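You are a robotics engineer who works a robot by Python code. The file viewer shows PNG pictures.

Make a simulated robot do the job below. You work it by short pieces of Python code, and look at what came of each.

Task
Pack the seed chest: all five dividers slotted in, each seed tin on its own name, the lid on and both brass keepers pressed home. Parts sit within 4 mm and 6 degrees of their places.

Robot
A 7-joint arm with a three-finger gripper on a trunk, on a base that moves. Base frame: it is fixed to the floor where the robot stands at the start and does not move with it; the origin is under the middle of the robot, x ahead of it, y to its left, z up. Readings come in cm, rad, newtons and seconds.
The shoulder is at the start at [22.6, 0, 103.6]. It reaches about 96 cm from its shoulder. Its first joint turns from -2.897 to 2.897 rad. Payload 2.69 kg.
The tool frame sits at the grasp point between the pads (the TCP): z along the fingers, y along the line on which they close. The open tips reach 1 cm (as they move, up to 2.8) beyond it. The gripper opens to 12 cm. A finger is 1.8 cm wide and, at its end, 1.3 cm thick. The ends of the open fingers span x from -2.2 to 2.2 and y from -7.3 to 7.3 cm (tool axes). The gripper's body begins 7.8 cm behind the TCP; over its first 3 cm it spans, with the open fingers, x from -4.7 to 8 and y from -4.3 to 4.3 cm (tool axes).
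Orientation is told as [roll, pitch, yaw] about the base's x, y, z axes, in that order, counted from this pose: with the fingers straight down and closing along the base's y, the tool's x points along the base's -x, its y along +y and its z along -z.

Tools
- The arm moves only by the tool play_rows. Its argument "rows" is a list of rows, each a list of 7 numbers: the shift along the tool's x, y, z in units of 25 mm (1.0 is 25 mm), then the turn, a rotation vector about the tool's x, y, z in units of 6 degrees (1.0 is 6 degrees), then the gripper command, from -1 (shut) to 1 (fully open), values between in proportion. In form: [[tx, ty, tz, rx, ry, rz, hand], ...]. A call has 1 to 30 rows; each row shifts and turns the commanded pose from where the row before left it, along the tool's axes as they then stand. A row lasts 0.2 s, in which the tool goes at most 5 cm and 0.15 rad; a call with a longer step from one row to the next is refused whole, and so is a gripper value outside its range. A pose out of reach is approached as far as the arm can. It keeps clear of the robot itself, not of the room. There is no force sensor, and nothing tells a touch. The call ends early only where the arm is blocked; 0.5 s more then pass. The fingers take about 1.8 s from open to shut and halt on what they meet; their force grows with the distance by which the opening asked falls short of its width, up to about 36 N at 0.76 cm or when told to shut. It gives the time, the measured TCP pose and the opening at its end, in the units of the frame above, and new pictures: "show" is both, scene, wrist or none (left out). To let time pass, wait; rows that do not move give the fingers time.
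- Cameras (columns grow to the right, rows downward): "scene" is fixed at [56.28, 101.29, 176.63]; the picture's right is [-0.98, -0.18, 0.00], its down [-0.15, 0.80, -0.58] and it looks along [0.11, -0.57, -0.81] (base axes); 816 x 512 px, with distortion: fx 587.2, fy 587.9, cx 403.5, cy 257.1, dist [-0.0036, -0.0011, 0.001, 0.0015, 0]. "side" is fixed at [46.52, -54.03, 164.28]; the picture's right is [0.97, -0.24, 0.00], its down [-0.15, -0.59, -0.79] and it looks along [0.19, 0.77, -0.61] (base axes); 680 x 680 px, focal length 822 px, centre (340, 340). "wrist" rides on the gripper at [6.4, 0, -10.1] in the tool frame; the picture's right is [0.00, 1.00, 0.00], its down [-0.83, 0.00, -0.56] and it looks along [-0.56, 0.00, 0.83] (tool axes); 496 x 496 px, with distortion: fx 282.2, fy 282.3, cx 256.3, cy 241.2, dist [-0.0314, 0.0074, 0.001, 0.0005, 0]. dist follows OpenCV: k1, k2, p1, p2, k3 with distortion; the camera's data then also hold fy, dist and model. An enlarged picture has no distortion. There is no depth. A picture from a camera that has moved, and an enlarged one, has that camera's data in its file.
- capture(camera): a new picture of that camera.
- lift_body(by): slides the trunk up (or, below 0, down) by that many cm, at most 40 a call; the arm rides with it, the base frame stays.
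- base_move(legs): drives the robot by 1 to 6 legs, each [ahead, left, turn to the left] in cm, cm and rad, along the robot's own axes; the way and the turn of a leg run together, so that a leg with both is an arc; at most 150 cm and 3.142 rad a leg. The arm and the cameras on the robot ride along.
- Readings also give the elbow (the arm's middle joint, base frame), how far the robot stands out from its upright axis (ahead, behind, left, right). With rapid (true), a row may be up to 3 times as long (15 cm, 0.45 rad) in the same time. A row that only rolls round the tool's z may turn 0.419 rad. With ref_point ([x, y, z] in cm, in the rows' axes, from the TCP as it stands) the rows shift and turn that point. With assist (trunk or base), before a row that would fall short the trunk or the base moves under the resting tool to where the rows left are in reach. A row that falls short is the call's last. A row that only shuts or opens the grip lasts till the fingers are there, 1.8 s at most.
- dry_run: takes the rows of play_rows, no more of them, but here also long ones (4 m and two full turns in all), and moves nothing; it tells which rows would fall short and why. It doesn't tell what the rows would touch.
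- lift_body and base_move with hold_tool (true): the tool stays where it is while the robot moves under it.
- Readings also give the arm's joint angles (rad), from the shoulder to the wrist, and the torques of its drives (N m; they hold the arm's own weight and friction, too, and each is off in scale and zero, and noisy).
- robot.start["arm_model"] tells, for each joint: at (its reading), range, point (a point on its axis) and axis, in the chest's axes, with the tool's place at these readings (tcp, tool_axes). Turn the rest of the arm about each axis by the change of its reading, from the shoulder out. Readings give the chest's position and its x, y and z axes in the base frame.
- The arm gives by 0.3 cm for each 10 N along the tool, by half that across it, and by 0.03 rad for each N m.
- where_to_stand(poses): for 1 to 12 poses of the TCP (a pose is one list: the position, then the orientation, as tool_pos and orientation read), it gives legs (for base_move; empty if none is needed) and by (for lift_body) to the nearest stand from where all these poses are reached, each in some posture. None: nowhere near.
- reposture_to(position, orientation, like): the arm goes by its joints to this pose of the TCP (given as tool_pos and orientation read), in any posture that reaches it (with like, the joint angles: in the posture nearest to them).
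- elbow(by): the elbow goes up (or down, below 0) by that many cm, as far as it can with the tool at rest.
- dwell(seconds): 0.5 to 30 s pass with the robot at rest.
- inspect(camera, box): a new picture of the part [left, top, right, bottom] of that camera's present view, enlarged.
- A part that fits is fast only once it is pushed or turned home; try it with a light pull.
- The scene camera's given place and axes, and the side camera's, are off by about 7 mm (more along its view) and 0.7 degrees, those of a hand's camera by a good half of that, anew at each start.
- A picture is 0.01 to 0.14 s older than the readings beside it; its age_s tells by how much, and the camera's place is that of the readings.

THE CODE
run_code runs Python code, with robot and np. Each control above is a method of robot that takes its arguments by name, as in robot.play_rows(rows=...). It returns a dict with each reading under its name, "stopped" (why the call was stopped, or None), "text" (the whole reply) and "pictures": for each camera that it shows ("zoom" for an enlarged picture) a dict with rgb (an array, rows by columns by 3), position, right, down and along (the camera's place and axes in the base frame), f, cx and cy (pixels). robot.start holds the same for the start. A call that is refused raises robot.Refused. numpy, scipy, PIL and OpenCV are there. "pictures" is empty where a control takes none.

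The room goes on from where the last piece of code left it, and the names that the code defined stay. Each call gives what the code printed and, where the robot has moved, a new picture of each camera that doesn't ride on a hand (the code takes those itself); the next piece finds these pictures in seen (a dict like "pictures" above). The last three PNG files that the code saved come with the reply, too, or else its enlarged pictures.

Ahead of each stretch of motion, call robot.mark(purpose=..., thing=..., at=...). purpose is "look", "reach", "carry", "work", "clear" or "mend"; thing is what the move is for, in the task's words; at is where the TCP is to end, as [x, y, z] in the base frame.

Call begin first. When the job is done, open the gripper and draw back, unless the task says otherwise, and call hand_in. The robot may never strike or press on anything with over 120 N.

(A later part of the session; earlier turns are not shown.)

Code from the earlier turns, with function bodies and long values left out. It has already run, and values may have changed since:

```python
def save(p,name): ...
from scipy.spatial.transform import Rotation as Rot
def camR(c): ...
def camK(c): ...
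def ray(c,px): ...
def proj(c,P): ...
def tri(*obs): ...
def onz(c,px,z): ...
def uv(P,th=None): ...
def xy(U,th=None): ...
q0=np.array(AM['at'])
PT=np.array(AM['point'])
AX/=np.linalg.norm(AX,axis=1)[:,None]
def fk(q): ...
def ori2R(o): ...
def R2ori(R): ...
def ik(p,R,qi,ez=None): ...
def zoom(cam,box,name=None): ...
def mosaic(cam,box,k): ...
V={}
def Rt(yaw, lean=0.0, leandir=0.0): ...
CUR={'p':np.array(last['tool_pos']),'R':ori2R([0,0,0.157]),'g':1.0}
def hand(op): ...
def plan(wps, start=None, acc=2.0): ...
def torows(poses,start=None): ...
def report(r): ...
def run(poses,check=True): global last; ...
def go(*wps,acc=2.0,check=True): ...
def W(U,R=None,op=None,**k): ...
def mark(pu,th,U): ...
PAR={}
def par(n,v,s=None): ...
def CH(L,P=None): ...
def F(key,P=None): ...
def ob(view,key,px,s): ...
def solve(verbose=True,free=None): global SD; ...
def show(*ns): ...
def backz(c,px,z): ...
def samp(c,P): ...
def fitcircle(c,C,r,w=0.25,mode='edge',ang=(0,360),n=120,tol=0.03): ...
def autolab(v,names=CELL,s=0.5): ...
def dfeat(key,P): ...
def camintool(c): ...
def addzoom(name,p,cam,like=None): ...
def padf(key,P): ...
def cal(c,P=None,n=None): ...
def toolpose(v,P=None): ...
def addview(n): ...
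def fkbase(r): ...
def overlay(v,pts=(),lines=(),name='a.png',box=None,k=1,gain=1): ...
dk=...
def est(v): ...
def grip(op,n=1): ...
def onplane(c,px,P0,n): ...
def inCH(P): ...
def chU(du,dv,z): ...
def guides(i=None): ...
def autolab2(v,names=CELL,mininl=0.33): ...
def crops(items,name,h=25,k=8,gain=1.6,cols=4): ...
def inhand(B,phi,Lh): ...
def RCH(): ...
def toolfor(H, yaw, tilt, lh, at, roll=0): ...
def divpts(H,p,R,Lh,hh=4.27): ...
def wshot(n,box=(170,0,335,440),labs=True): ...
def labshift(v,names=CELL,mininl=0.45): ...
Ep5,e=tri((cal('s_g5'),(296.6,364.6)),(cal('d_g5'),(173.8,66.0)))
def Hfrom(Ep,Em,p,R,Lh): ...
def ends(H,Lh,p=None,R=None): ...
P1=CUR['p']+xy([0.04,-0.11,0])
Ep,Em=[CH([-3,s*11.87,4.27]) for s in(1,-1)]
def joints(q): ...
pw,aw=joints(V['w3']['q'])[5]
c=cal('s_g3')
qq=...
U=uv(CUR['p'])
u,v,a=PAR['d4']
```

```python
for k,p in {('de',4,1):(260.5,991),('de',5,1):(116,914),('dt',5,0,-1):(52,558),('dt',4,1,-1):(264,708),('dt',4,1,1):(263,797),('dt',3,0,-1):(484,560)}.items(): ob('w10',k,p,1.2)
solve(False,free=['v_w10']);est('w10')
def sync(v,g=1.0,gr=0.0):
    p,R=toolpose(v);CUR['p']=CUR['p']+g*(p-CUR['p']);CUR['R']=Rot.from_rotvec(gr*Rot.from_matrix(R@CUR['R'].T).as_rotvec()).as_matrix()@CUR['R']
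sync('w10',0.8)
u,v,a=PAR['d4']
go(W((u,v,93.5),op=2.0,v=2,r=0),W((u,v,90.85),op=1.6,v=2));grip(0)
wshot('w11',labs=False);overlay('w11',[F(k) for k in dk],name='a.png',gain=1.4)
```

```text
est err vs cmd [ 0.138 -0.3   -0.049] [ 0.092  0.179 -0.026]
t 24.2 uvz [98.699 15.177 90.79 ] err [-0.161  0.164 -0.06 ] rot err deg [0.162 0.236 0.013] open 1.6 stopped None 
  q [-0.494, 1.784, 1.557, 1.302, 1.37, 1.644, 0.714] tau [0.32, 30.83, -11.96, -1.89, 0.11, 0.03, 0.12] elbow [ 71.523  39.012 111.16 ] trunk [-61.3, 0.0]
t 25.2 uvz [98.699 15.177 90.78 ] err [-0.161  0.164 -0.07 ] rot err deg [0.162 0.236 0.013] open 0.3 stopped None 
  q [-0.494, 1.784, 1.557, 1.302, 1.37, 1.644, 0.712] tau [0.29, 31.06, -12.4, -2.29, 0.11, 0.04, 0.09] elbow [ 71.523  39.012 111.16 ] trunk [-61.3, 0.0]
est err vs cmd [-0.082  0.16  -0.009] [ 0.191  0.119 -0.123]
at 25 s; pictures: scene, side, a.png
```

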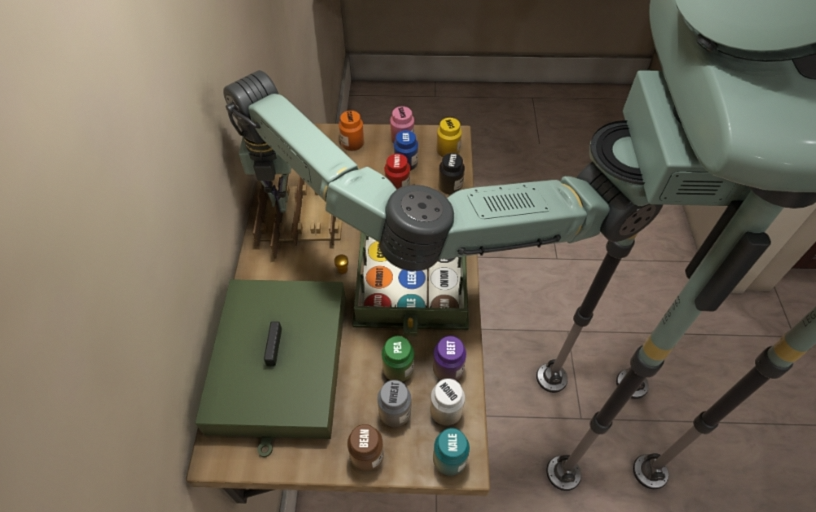

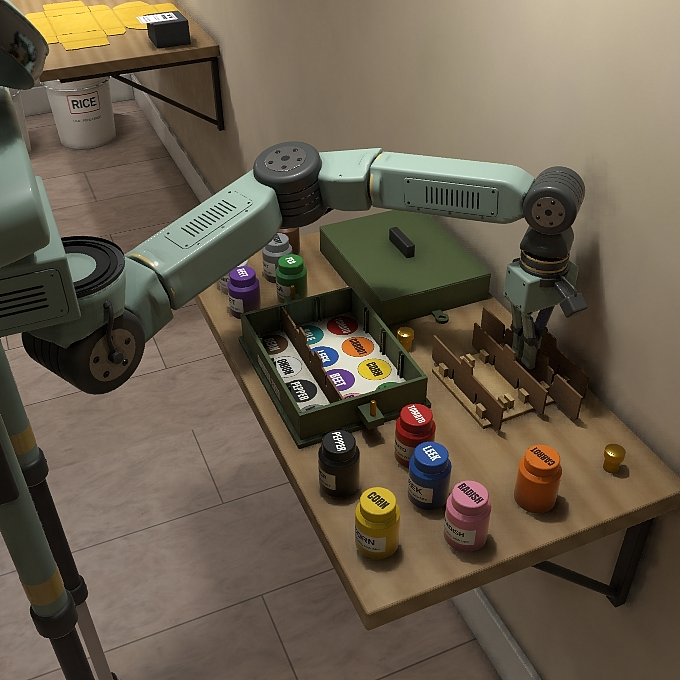

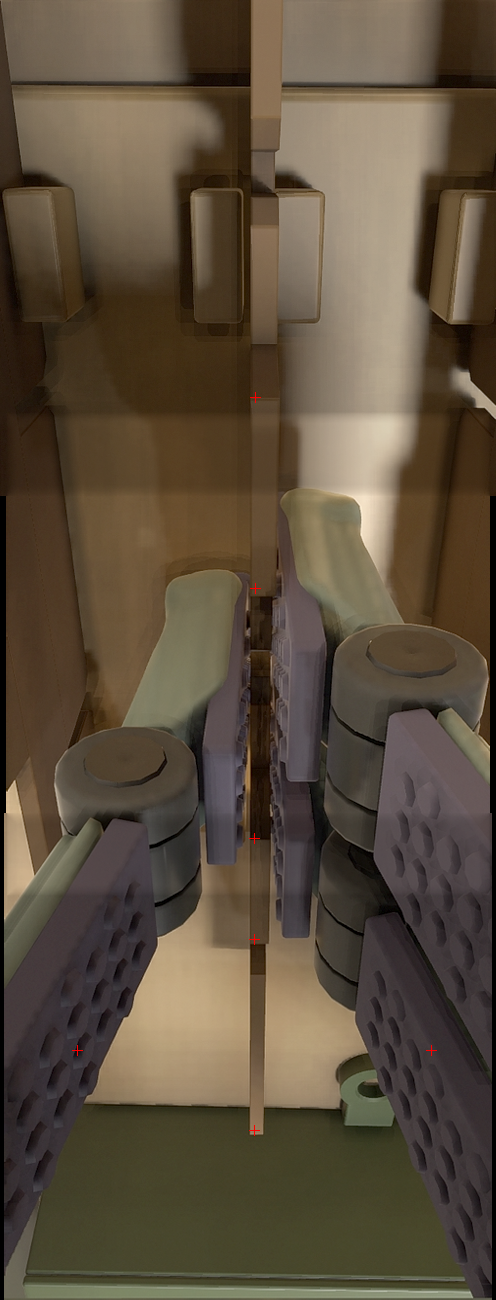

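```python
CUR['p']=CUR['p']+xy([-0.09,0.19,-0.01])
def wray(v,px):
    c=cal(v);o,d=ray(c,px);p,R=toolpose(v);return R.T@(o-p),R.T@d
def at_tz(v,px,z):
    o,d=wray(v,px);return o+d*(z-o[2])/d[2]
p5,R5=toolpose('w5');print('ref far end in tool',R5.T@(Ep5-p5),at_tz('w5',(255.8,1133.5),0.968),'slot',at_tz('w5',(263,167),0.968+.4),at_tz('w5',(263,209),0.968+.4))
print('now',at_tz('w11',(257,1134),0.85),'slot',at_tz('w11',(263,150),0.85+.4),at_tz('w11',(263,195),0.85+.4),at_tz('w11',(266,10),0.85))
H=inhand([-11.80,-0.0,0.85],0,11.87)
u,v,a=PAR['d4'];U=uv(CUR['p'])
A0=toolfor(H,90,2.5,(11.87,-4.3),(3,11.68,4.51+0.45));divpts(H,A0['p'],A0['R'],11.87)
robot.mark(purpose='carry',thing='second long divider',at=[float(x) for x in toolfor(H,90,0,(0,-4.3),(3,0,0))['p']])
go(W((u,v+0.07,93.2),v=2,r=0.5),W((u,v+0.07,98.6),v=3.5,r=1.5),dict(p=A0['p']+[0,0,2.0],R=A0['R'],r=1.5),dict(A0,v=0.9))
V['d_g12']=mosaic('side',[300,260,413,430],6);V['s_g12']=mosaic('scene',[340,240,470,325],6)
Ep,Em=ends(H,11.87)
crops([('s_g12',Ep),('d_g12',Ep),('d_g12',Em)],'a.png',h=22,k=7);overlay('d_g12',[],[],name='b.png',gain=1.5)
```

```text
ref far end in tool [-11.957   0.007   0.969] [-12.01   -0.013   0.968] slot [ 6.147 -0.015  1.368] [ 5.763 -0.011  1.368]
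now [-11.821   0.013   0.85 ] slot [ 6.295 -0.017  1.25 ] [ 5.895 -0.013  1.25 ] [ 7.369 -0.002  0.85 ]
 end +11.9 top [ 3.    11.868  9.256] bottom [ 3.    11.681  4.99 ]
 end -11.9 top [  3.    -11.85   10.291] bottom [  3.    -12.036   6.025]
t 28.2 uvz [75.334 27.595 96.68 ] err [-0.078  0.035  0.18 ] rot err deg [0.093 0.058 0.078] open 0.3 stopped None 
  q [-1.229, 1.808, 1.206, 2.166, 1.143, 1.693, 0.552] tau [-0.2, 18.3, -10.78, -3.18, 0.11, -0.14, 0.06] elbow [ 53.822  56.952 113.09 ] trunk [-61.3, 0.0]
at 28 s; pictures: scene, side, a.png, b.png
```

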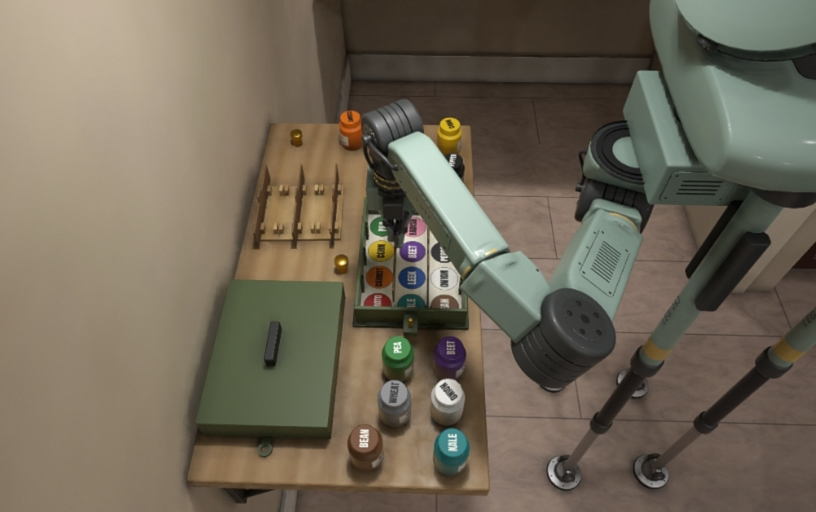

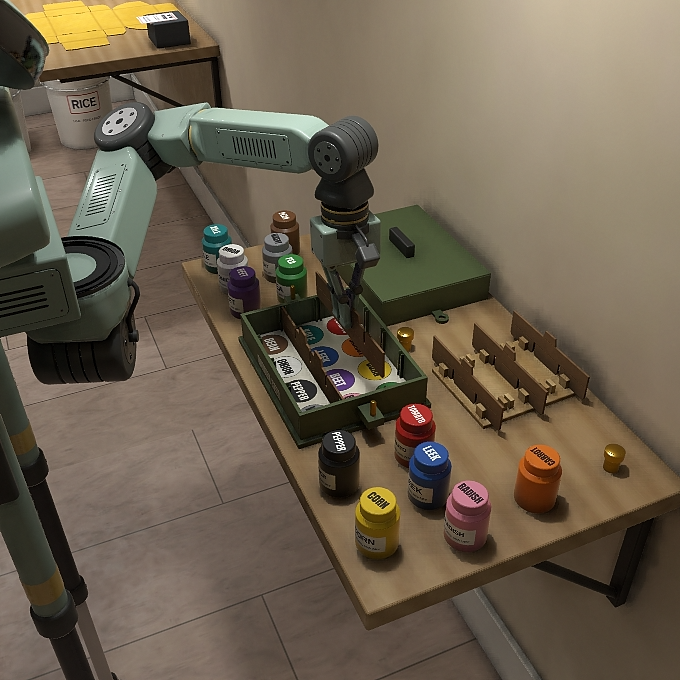

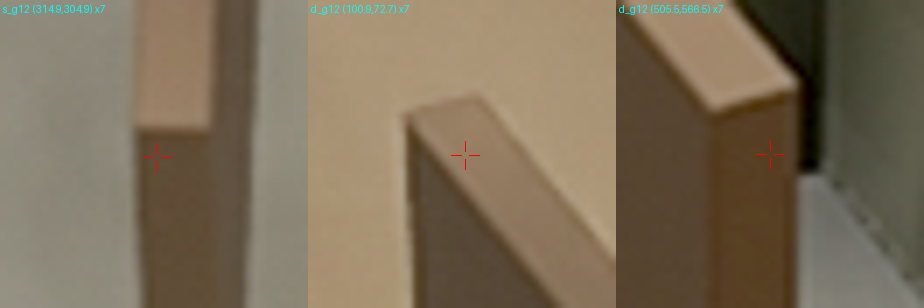

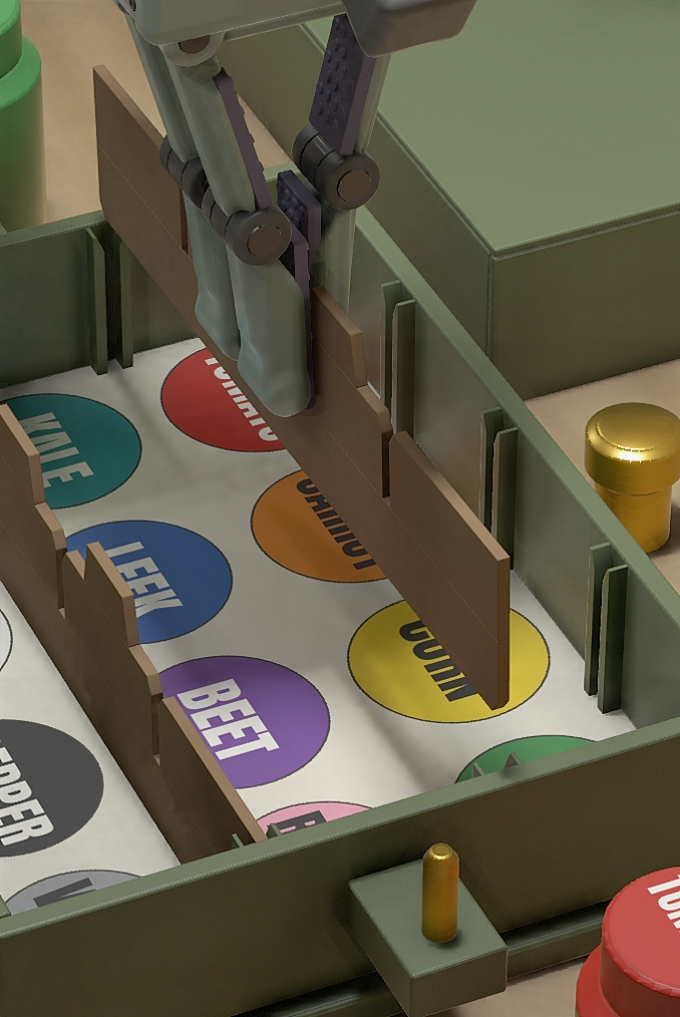

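```python
Ep,e=tri((cal('s_g12'),(317.2,301.1)),(cal('d_g12'),(97.6,65.6)));print('+v top',inCH(Ep),e)
def alongray(v,px,E,L):
    o_,v_=ray(cal(v),px);b=(E-o_)@v_;return o_+v_*(b-np.sqrt(L*L-((E-o_)@(E-o_)-b*b)))
Em=alongray('d_g12',(503.3,558.7),Ep,23.74);print('-v top',inCH(Em))
assert abs(inCH(Ep)[0]-3)<0.13 and abs(inCH(Em)[0]-3)<0.15 and abs(inCH(Ep)[1]-11.87)<0.12
A1=toolfor(H,90,2.5,(11.87,-4.3),(3.02,11.70,4.51-0.75));A1b=toolfor(H,90,2.3,(11.87,-4.3),(3.02,11.92,4.51-0.8));A2=toolfor(H,90,0,(11.87,-4.3),(3.02,11.95,4.51-0.95))
go(dict(A1,v=0.6,r=0),dict(A1b,v=0.2,r=0),dict(A2,v=0.3),acc=1.0)
V['d_g13']=mosaic('side',[300,260,413,430],6);V['s_g13']=mosaic('scene',[340,240,470,325],6)
Ep,Em=ends(H,11.87)
crops([('s_g13',Ep),('d_g13',Ep),('d_g13',Em)],'a.png',h=22,k=7);overlay('d_g13',[],[],name='b.png',gain=1.5)
```

```text
+v top [ 2.928 11.887  9.481] 0.005540728172635717
-v top [  2.949 -11.83   10.515]
t 29.9 uvz [75.426 27.661 94.65 ] err [-0.007  0.067  0.06 ] rot err deg [ 0.058 -0.172  0.023] open 0.3 stopped None 
  q [-1.21, 1.81, 1.258, 2.19, 1.196, 1.677, 0.527] tau [0.04, 18.41, -10.76, -3.59, -0.01, -0.03, 0.14] elbow [ 54.881  56.733 112.96 ] trunk [-61.3, 0.0]
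at 30 s; pictures: scene, side, a.png, b.png
```

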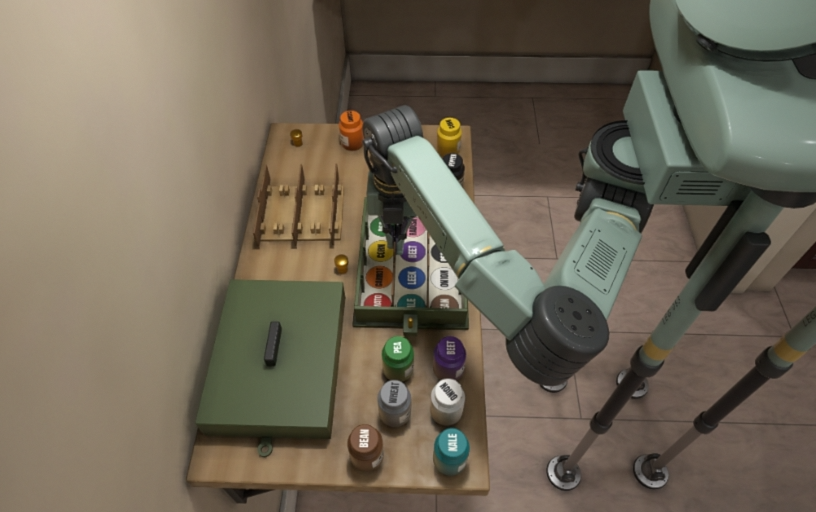

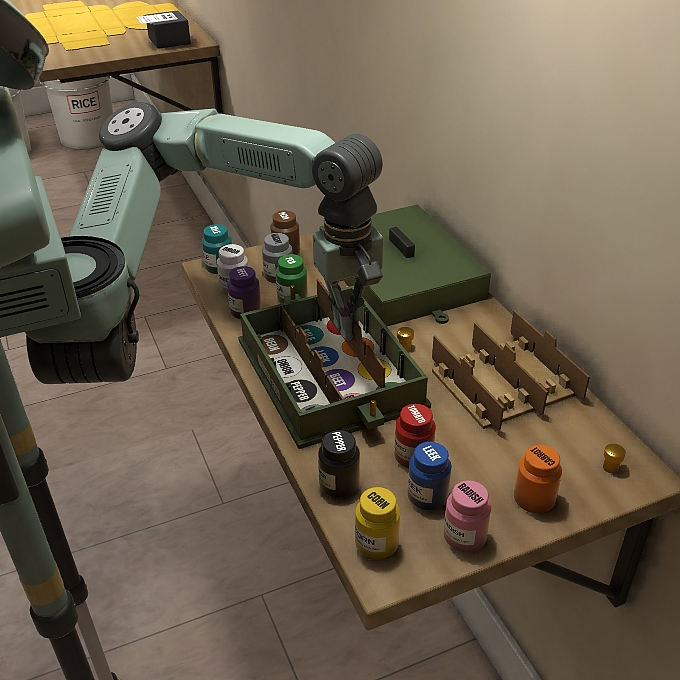

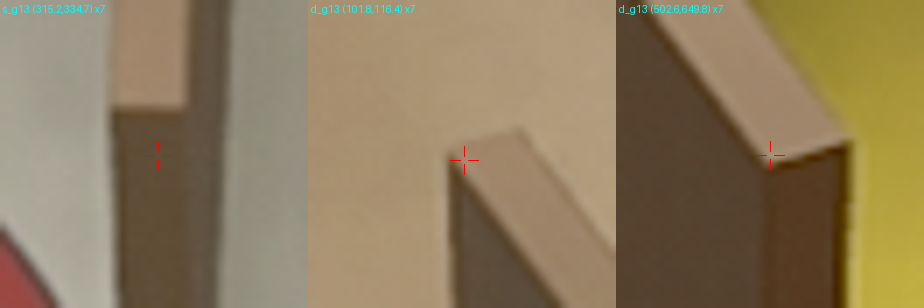

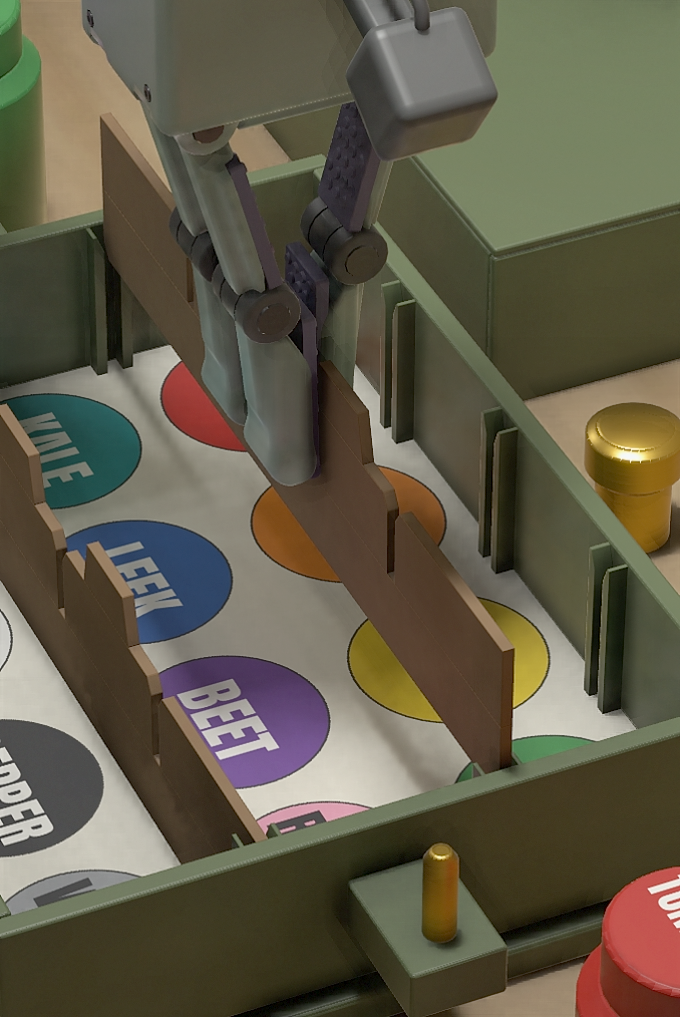

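```python
A3=toolfor(H,90,0,(11.87,-4.3),(2.97,11.91,3.0));A4=toolfor(H,90,0,(11.87,-4.3),(2.96,11.90,-0.05))
go(dict(A3,v=0.9,r=0),dict(A4,v=1.1),acc=1.0)
V['d_g14']=mosaic('side',[300,280,413,430],6)
overlay('d_g14',[CH([3,s*11.87,4.32]) for s in(1,-1)]+[CH([3,-2.99-1.05,5.66])],[CH([[2.85,-11,0],[2.85,11,0]])],name='b.png',gain=1.5)
```

```text
t 31.2 uvz [75.568 27.598 91.1  ] err [0.195 0.054 0.12 ] rot err deg [ 0.058 -0.057  0.137] open 0.3 stopped None 
  q [-1.213, 1.77, 1.339, 2.231, 1.274, 1.63, 0.517] tau [-0.75, 17.29, -11.04, -2.6, -0.01, -0.06, 0.17] elbow [ 54.778  56.79  111.52 ] trunk [-61.3, 0.0]
at 31 s; pictures: scene, side, b.png
```

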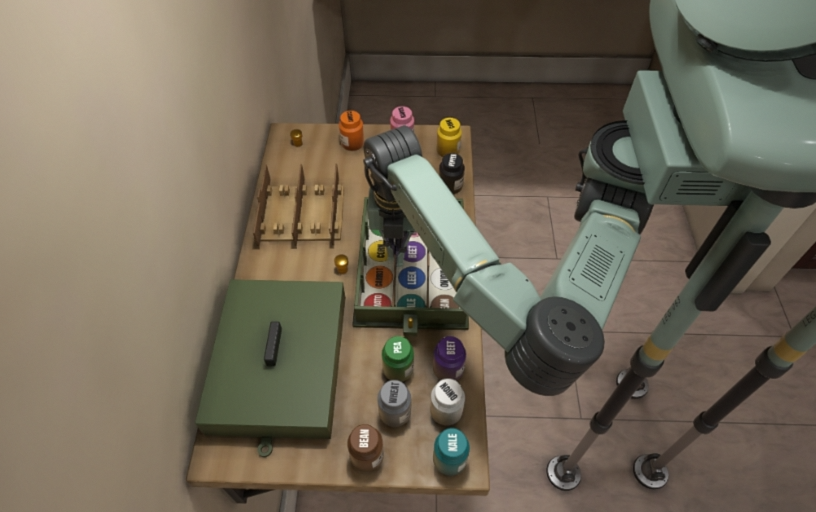

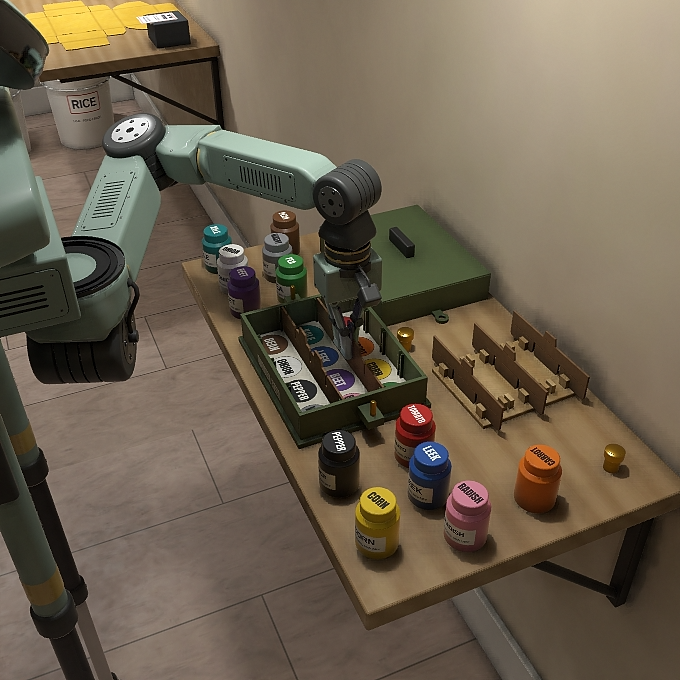

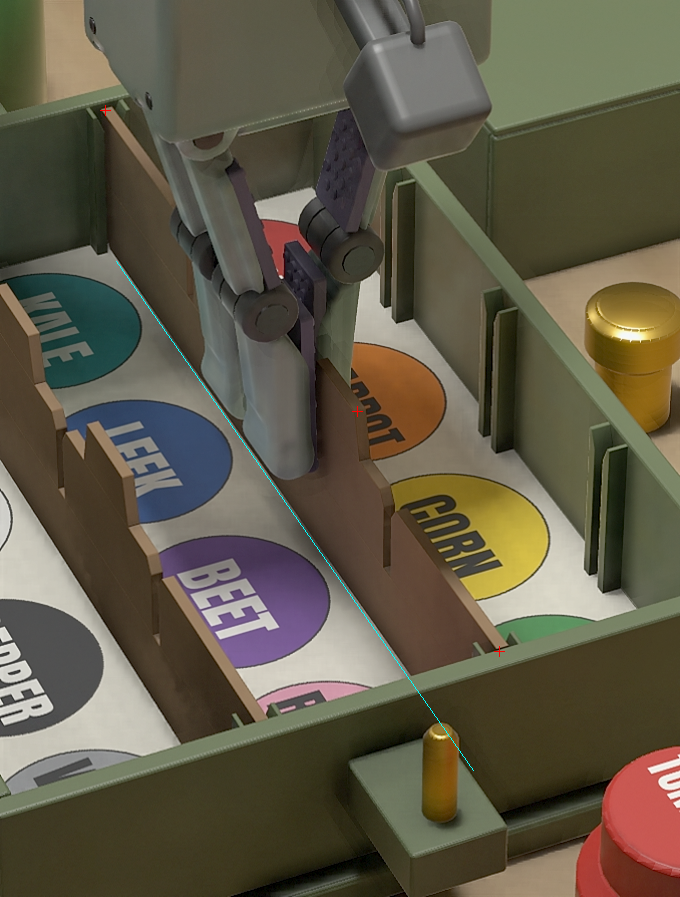

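```python
U=uv(CUR['p']);mark('clear','second long divider',U+[0,0,5])
grip(2.2)
u,v,a=PAR['d1'];mark('reach','short divider',(u,v,90.85))
go(W(U+[0,0,5.6],op=2.4,v=3.5,r=1.5),W((u,v,96.6),Rt(90+np.degrees(a)),r=1.5),W((u,v,93),op=2.0,v=2.5,r=0),W((u,v,90.85),op=1.6,v=1.2))
grip(0)
wshot('w15',labs=False);overlay('w15',[F(k) for k in dk],name='a.png',gain=1.4)
V['d_g15']=mosaic('side',[250,280,415,440],5);overlay('d_g15',[CH([uu,s*11.87,4.32]) for s in(1,-1) for uu in(-3,3)]+[CH([uu,o*2.99+s*1.05,5.66]) for s in(1,-1) for o in(1,-1) for uu in(-3,3)],[],name='b.png',gain=1.5)
```

```text
t 31.9 uvz [75.524 27.707 90.86 ] err [ 0.151  0.163 -0.12 ] rot err deg [ 0.058 -0.057  0.023] open 2.2 stopped None 
  q [-1.213, 1.768, 1.34, 2.231, 1.276, 1.628, 0.517] tau [-0.01, 18.35, -11.35, -2.83, 0.04, -0.04, 0.15] elbow [ 54.554  57.038 111.31 ] trunk [-61.3, 0.0]
t 34.4 uvz [88.084 14.509 90.84 ] err [ 0.024 -0.074 -0.01 ] rot err deg [0.  0.  0.1] open 1.64 stopped None 
  q [-0.688, 1.826, 1.503, 1.758, 1.309, 1.59, 0.443] tau [-0.29, 24.36, -12.91, -2.13, 0.16, -0.12, 0.11] elbow [ 68.302  44.625 112.79 ] trunk [-61.3, 0.0]
t 35.4 uvz [88.055 14.514 90.82 ] err [-0.006 -0.069 -0.03 ] rot err deg [0.112 0.062 0.101] open 0.33 stopped None 
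  q [-0.688, 1.826, 1.503, 1.758, 1.309, 1.59, 0.445] tau [0.47, 25.02, -12.72, -2.81, 0.22, -0.06, 0.13] elbow [ 68.302  44.625 112.79 ] trunk [-61.3, 0.0]
est err vs cmd [ 0.109 -0.092  0.013] [ 0.049  0.04  -0.022]
at 35 s; pictures: scene, side, a.png, b.png
```

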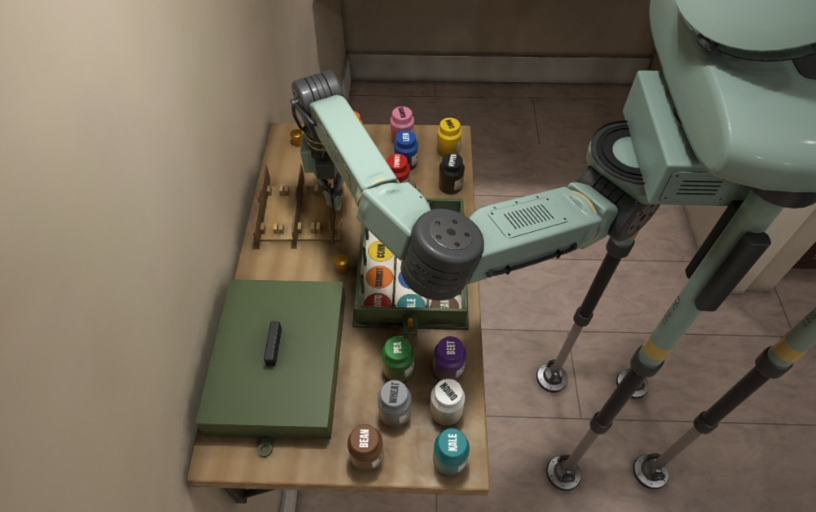

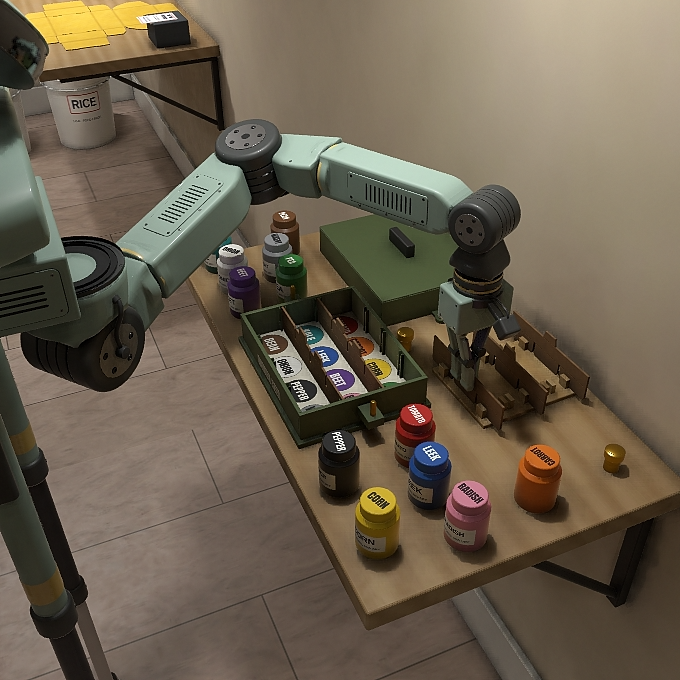

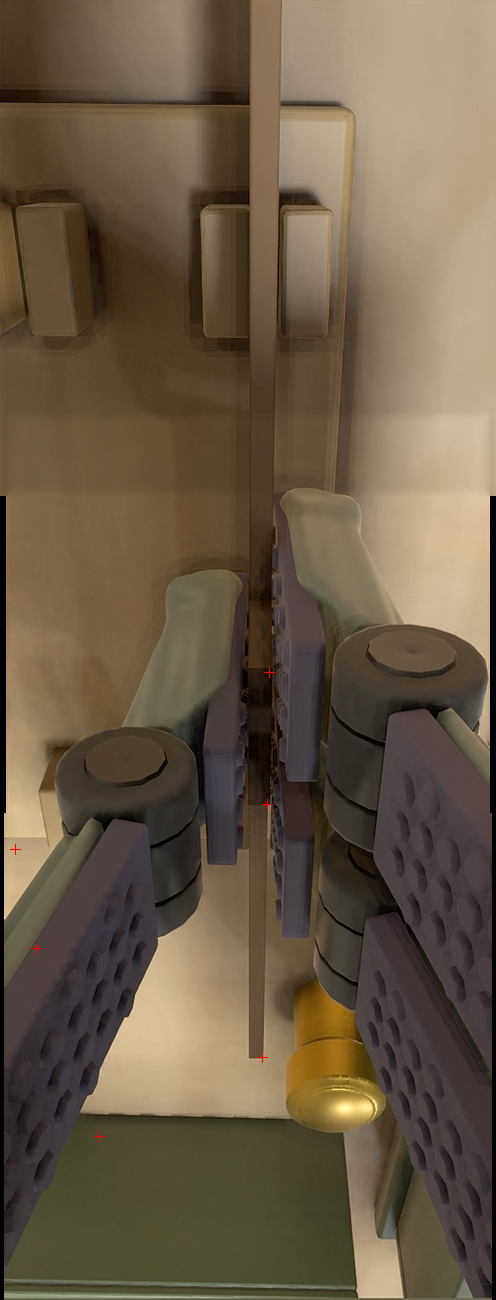

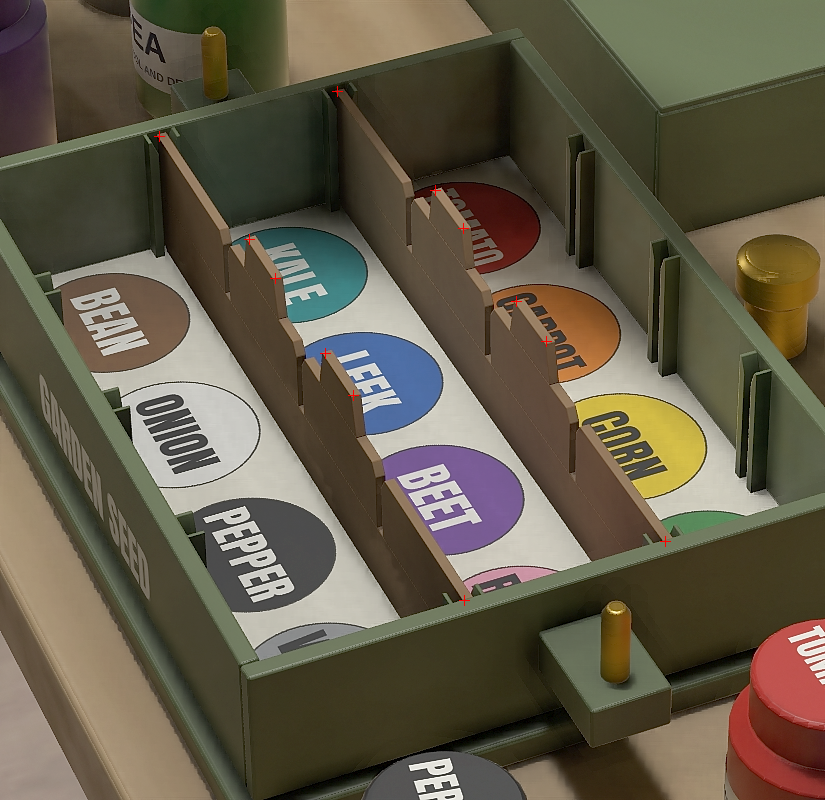

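```python
def shortH(v,far,tabs,ztop):
    B=at_tz(v,far,ztop);t=[at_tz(v,p,ztop-1.34) for p in tabs];print('far',B,'tab',t,'centre from far',B[0]+8.89+0.05,'from tab',np.mean([x[0] for x in t]))
    return B,t
shortH('w15',(256,1058),[(260,668),(258,803)],0.83)
H=inhand([-8.89-0.03,-0.01,0.83],0,8.89)
def carry_short(vs,z0=93.2):
    U=uv(CUR['p']);A0=toolfor(H,0,2.5,(8.89,-4.3),(8.70,vs,4.51+0.45));divpts(H,A0['p'],A0['R'],8.89)
    robot.mark(purpose='carry',thing='short divider',at=[float(x) for x in toolfor(H,0,0,(0,-4.3),(0,vs,0))['p']])
    go(W((U[0],U[1],z0),v=2,r=0.5),W((U[0],U[1],98.6),v=3.5,r=1.5),dict(p=A0['p']+[0,0,2.2],R=A0['R'],r=1.2),dict(A0,v=0.8))
def look_short(n):
    Ep,Em=ends(H,8.89)
    for cam,pre,k in(('side','d_',6),('scene','s_',6)):
        q=proj(cal(dict(robot.start['pictures'][cam],cam=cam)),[Ep,Em,Ep-[0,0,6],Em-[0,0,6]]);l,t=q.min(0)-8;r_,b=q.max(0)+8
        V[pre+n]=mosaic(cam,[l,t,r_,b],k)
    crops([('s_'+n,Ep),('d_'+n,Ep),('s_'+n,Em),('d_'+n,Em)],'a.png',h=22,k=7);overlay('d_'+n,[],[],name='b.png',gain=1.5);overlay('s_'+n,[],[],name='c.png',gain=1.5)
carry_short(6);look_short('g16')
```

```text
far [-8.963 -0.022  0.83 ] tab [array([ 1.023, -0.018, -0.51 ]), array([-1.123, -0.03 , -0.51 ])] centre from far -0.022910495386732774 from tab -0.05008217518008928
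 end +8.9 top [8.888 6.    9.256] bottom [8.701 6.    4.99 ]
 end -8.9 top [-8.876  6.    10.031] bottom [-9.062  6.     5.766]
t 39.5 uvz [72.481 33.555 96.27 ] err [ 0.079  0.112 -0.084] rot err deg [0.055 0.308 0.352] open 0.33 stopped None 
  q [-1.4, 1.831, 1.218, 2.201, 1.114, 1.719, 2.257] tau [-0.28, 18.51, -11.05, -3.07, 0.08, 0.11, 0.09] elbow [ 48.312  58.472 114.12 ] trunk [-61.3, 0.0]
at 40 s; pictures: scene, side, a.png, b.png, c.png
```

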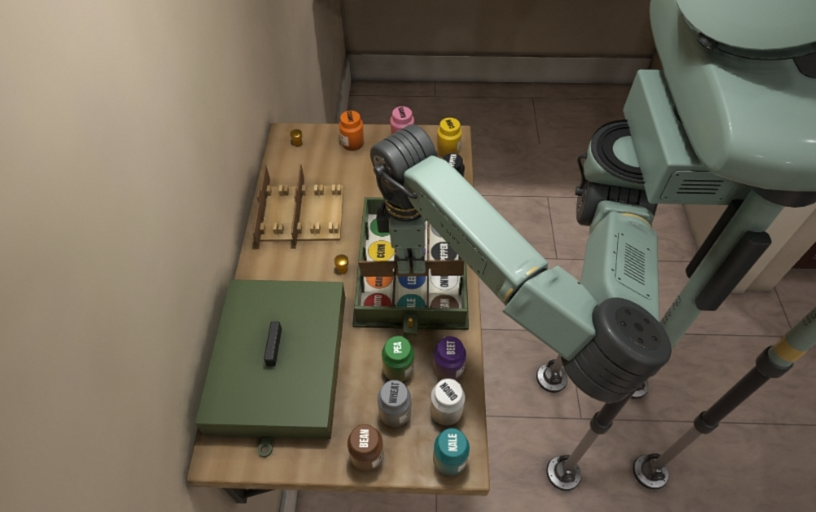

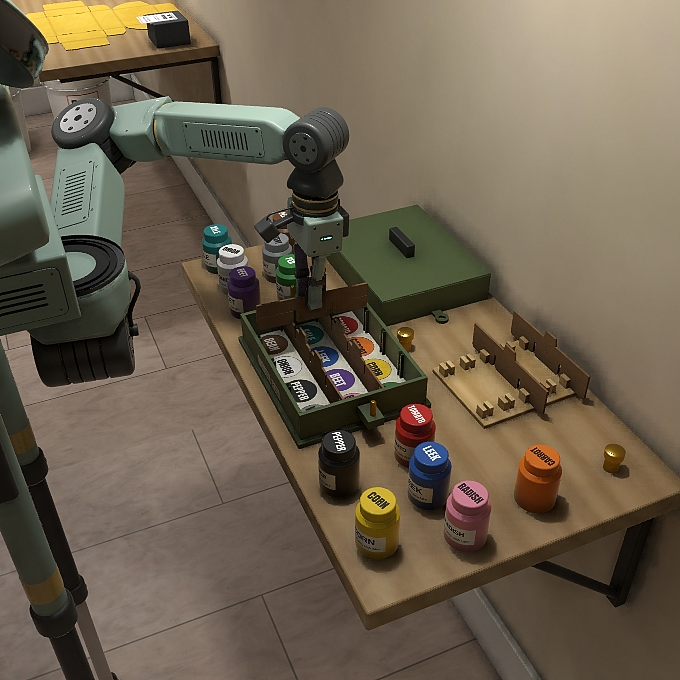

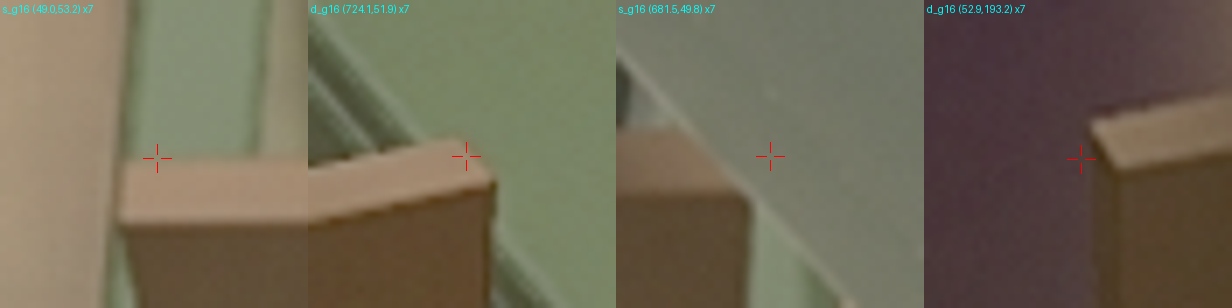

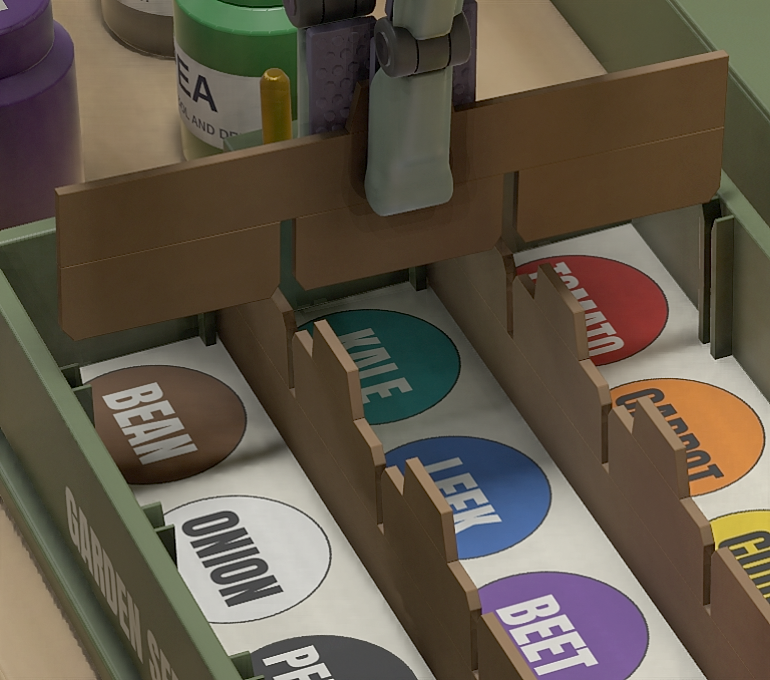

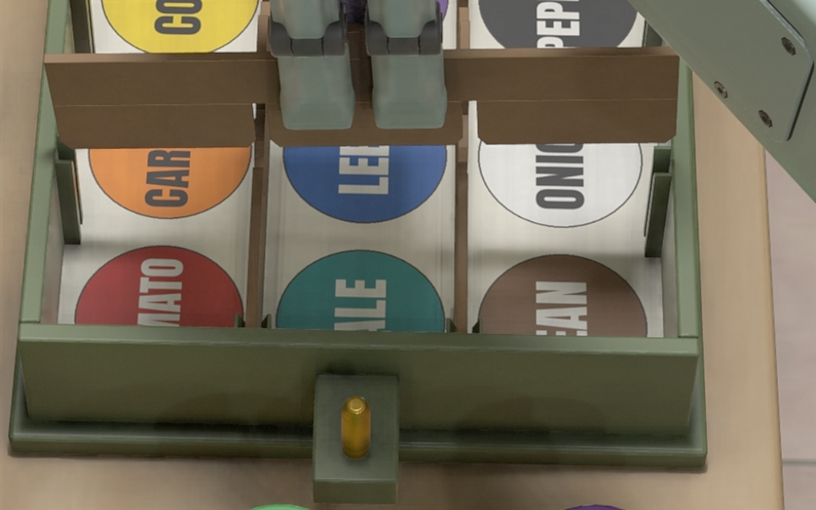

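```python
def meas(n,d):
    Ep,Em=ends(H,8.89);out=[]
    for E,(ds,dd) in zip((Ep,Em),d):
        P,e=tri((cal('s_'+n),proj(cal('s_'+n),E)[0]+np.array(ds)/7),(cal('d_'+n),proj(cal('d_'+n),E)[0]+np.array(dd)/7));print('cmd',inCH(E),'seen',inCH(P),'diff',inCH(P)-inCH(E),round(e,3));out.append(P)
    return out
Ep,Em=meas('g16',[((-38,33),(11,4)),((-18,6),(22,-13))]);print(np.linalg.norm(Ep-Em))
c=cal('d_g16');n_=xy([0,1,0])
for px in[(280,221),(295,218),(279,283),(296,279),(271,298),(306,290),(503,174),(517,171),(61,322),(74,339),(62,193)]: print(px,inCH(onplane(c,px,Ep-0.15*n_,n_)))
```

```text
cmd [8.888 6.    9.256] seen [9.013 6.106 9.152] diff [ 0.125  0.106 -0.104] 0.03
cmd [-8.876  6.    10.031] seen [-8.793  6.034 10.039] diff [0.082 0.034 0.007] 0.009
17.82853760800026
(280, 221) [-3.163  6.001  7.543]
(295, 218) [-2.769  6.     7.519]
(279, 283) [-3.275  6.002  5.681]
(296, 279) [-2.824  6.     5.67 ]
(271, 298) [-3.506  6.003  5.287]
(306, 290) [-2.575  5.999  5.256]
(503, 174) [2.794 5.979 7.262]
(517, 171) [3.174 5.978 7.246]
(61, 322) [-8.948  6.023  6.186]
(74, 339) [-8.657  6.022  5.577]
(62, 193) [-8.644  6.022  9.958]
at 40 s; pictures: none, as the robot has not moved
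```

```python
def enter_short(vs,du=0.,dv=0.):
    A1=toolfor(H,0,2.5,(8.89,-4.3),(8.72+du,vs+dv,4.51-0.55));A1b=toolfor(H,0,2.2,(8.89,-4.3),(8.92+du,vs+dv,4.51-0.6));A2=toolfor(H,0,0,(8.89,-4.3),(8.95+du,vs+dv,4.51-0.95))
    go(dict(A1,v=0.6,r=0),dict(A1b,v=0.2,r=0),dict(A2,v=0.3),acc=1.0)
enter_short(6,-0.03,-0.03);look_short('g17')
```

```text
t 41.2 uvz [72.417 33.342 94.46 ] err [ 0.027 -0.071 -0.11 ] rot err deg [ 0.057  0.    -0.104] open 0.33 stopped None 
  q [-1.422, 1.801, 1.234, 2.258, 1.178, 1.674, 2.243] tau [-0.16, 18.33, -11.43, -3.45, 0.4, -0.21, 0.15] elbow [ 47.822  59.34  113.2  ] trunk [-61.3, 0.0]
at 41 s; pictures: scene, side, a.png, b.png, c.png
```

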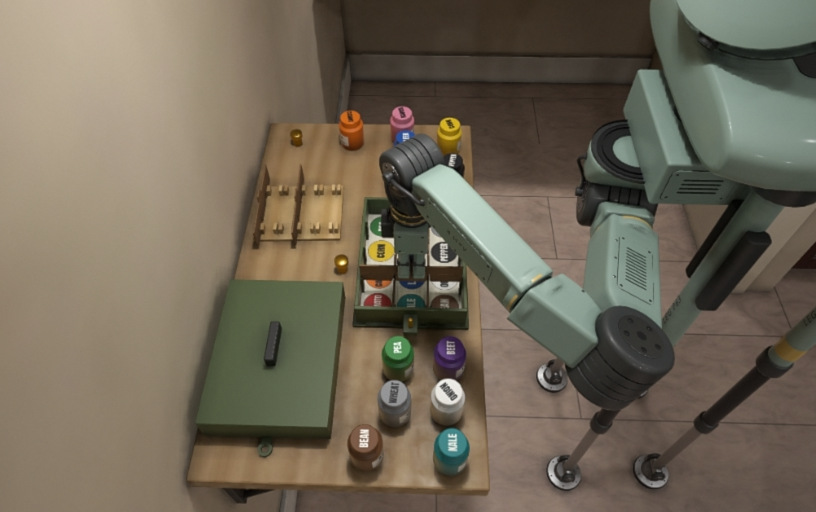

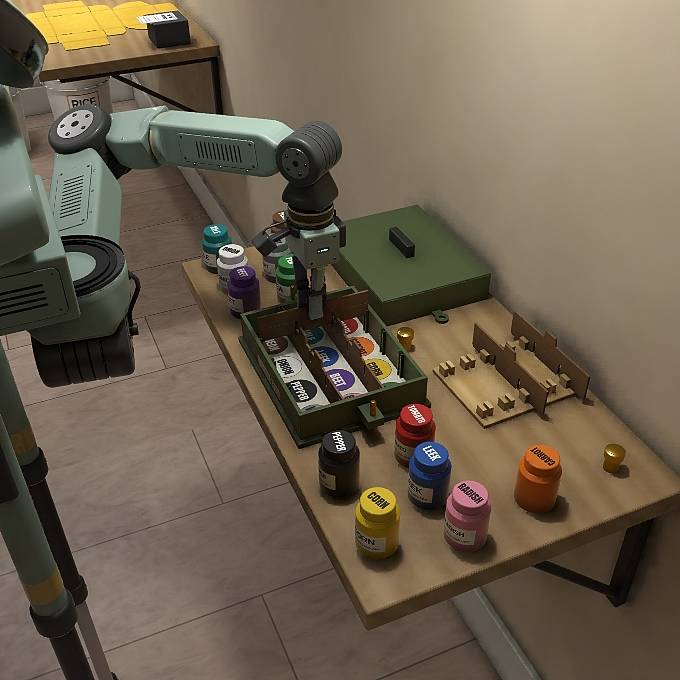

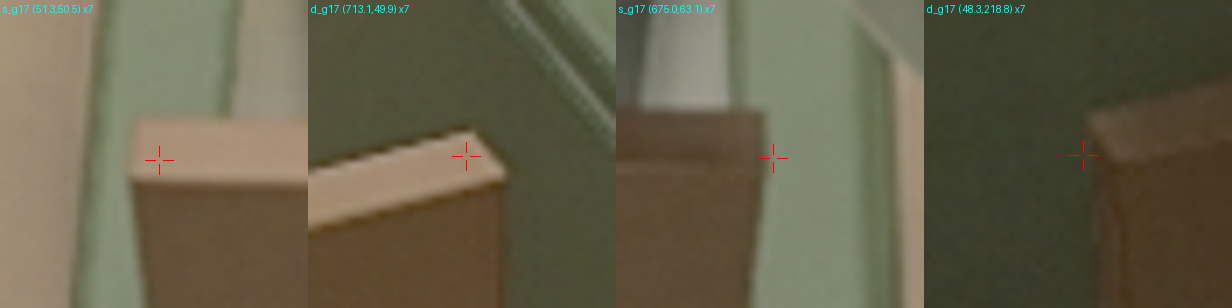

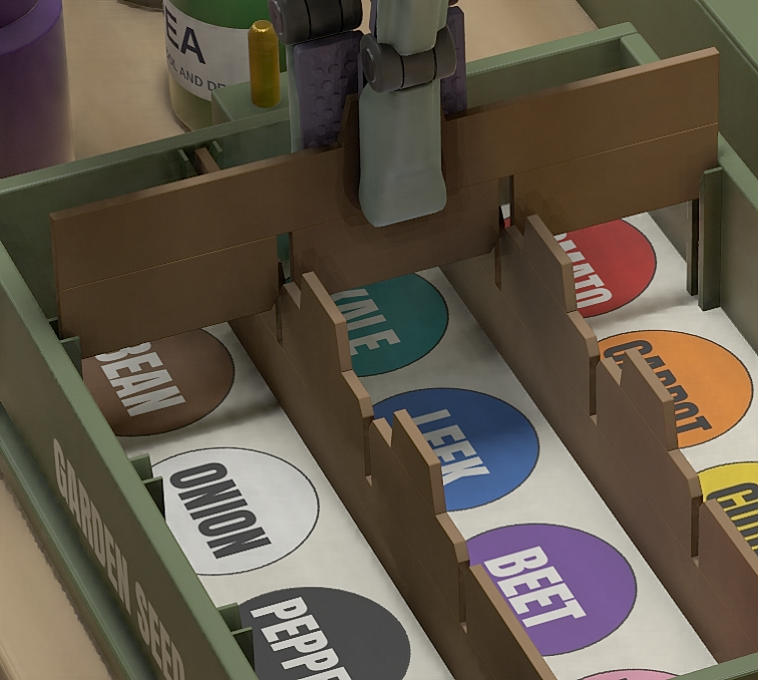

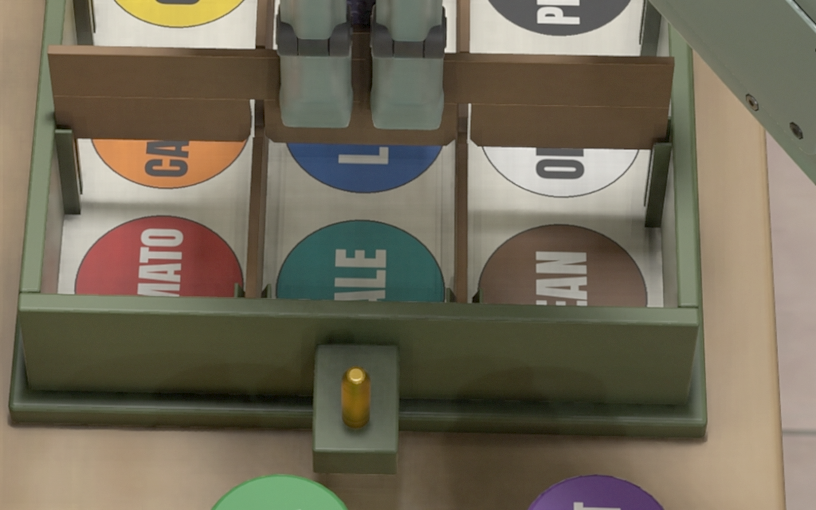

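```python
meas('g17',[((-26,-8),(23,-2)),((-8,-22),(17,-18))])
def finish_short(vs,n,du=-0.05,dv=0.0):
    A3=toolfor(H,0,0,(0,-4.3),(du,vs+dv,3.0));A4=toolfor(H,0,0,(0,-4.3),(du,vs+dv,1.4));A5=toolfor(H,0,0,(0,-4.3),(du,vs+dv,-0.05))
    go(dict(A3,v=0.7,r=0),dict(A4,v=0.7,r=0),dict(A5,v=1.0),acc=1.0)
    look_short(n)
finish_short(6,'g18')
```

```text
cmd [8.92 5.97 7.86] seen [9.014 5.943 7.865] diff [ 0.094 -0.027  0.005] 0.015
cmd [-8.86  5.97  7.86] seen [-8.815  5.924  7.952] diff [ 0.045 -0.046  0.092] 0.008
t 42.6 uvz [72.459 33.285 91.02 ] err [ 0.148 -0.158  0.06 ] rot err deg [ 0.058 -0.114 -0.104] open 0.33 stopped None 
  q [-1.424, 1.759, 1.314, 2.299, 1.26, 1.63, 2.231] tau [0.98, 18.13, -10.06, -2.43, -0.21, 0.17, 0.16] elbow [ 47.715  59.751 111.05 ] trunk [-61.3, 0.0]
at 43 s; pictures: scene, side, a.png, b.png, c.png
```

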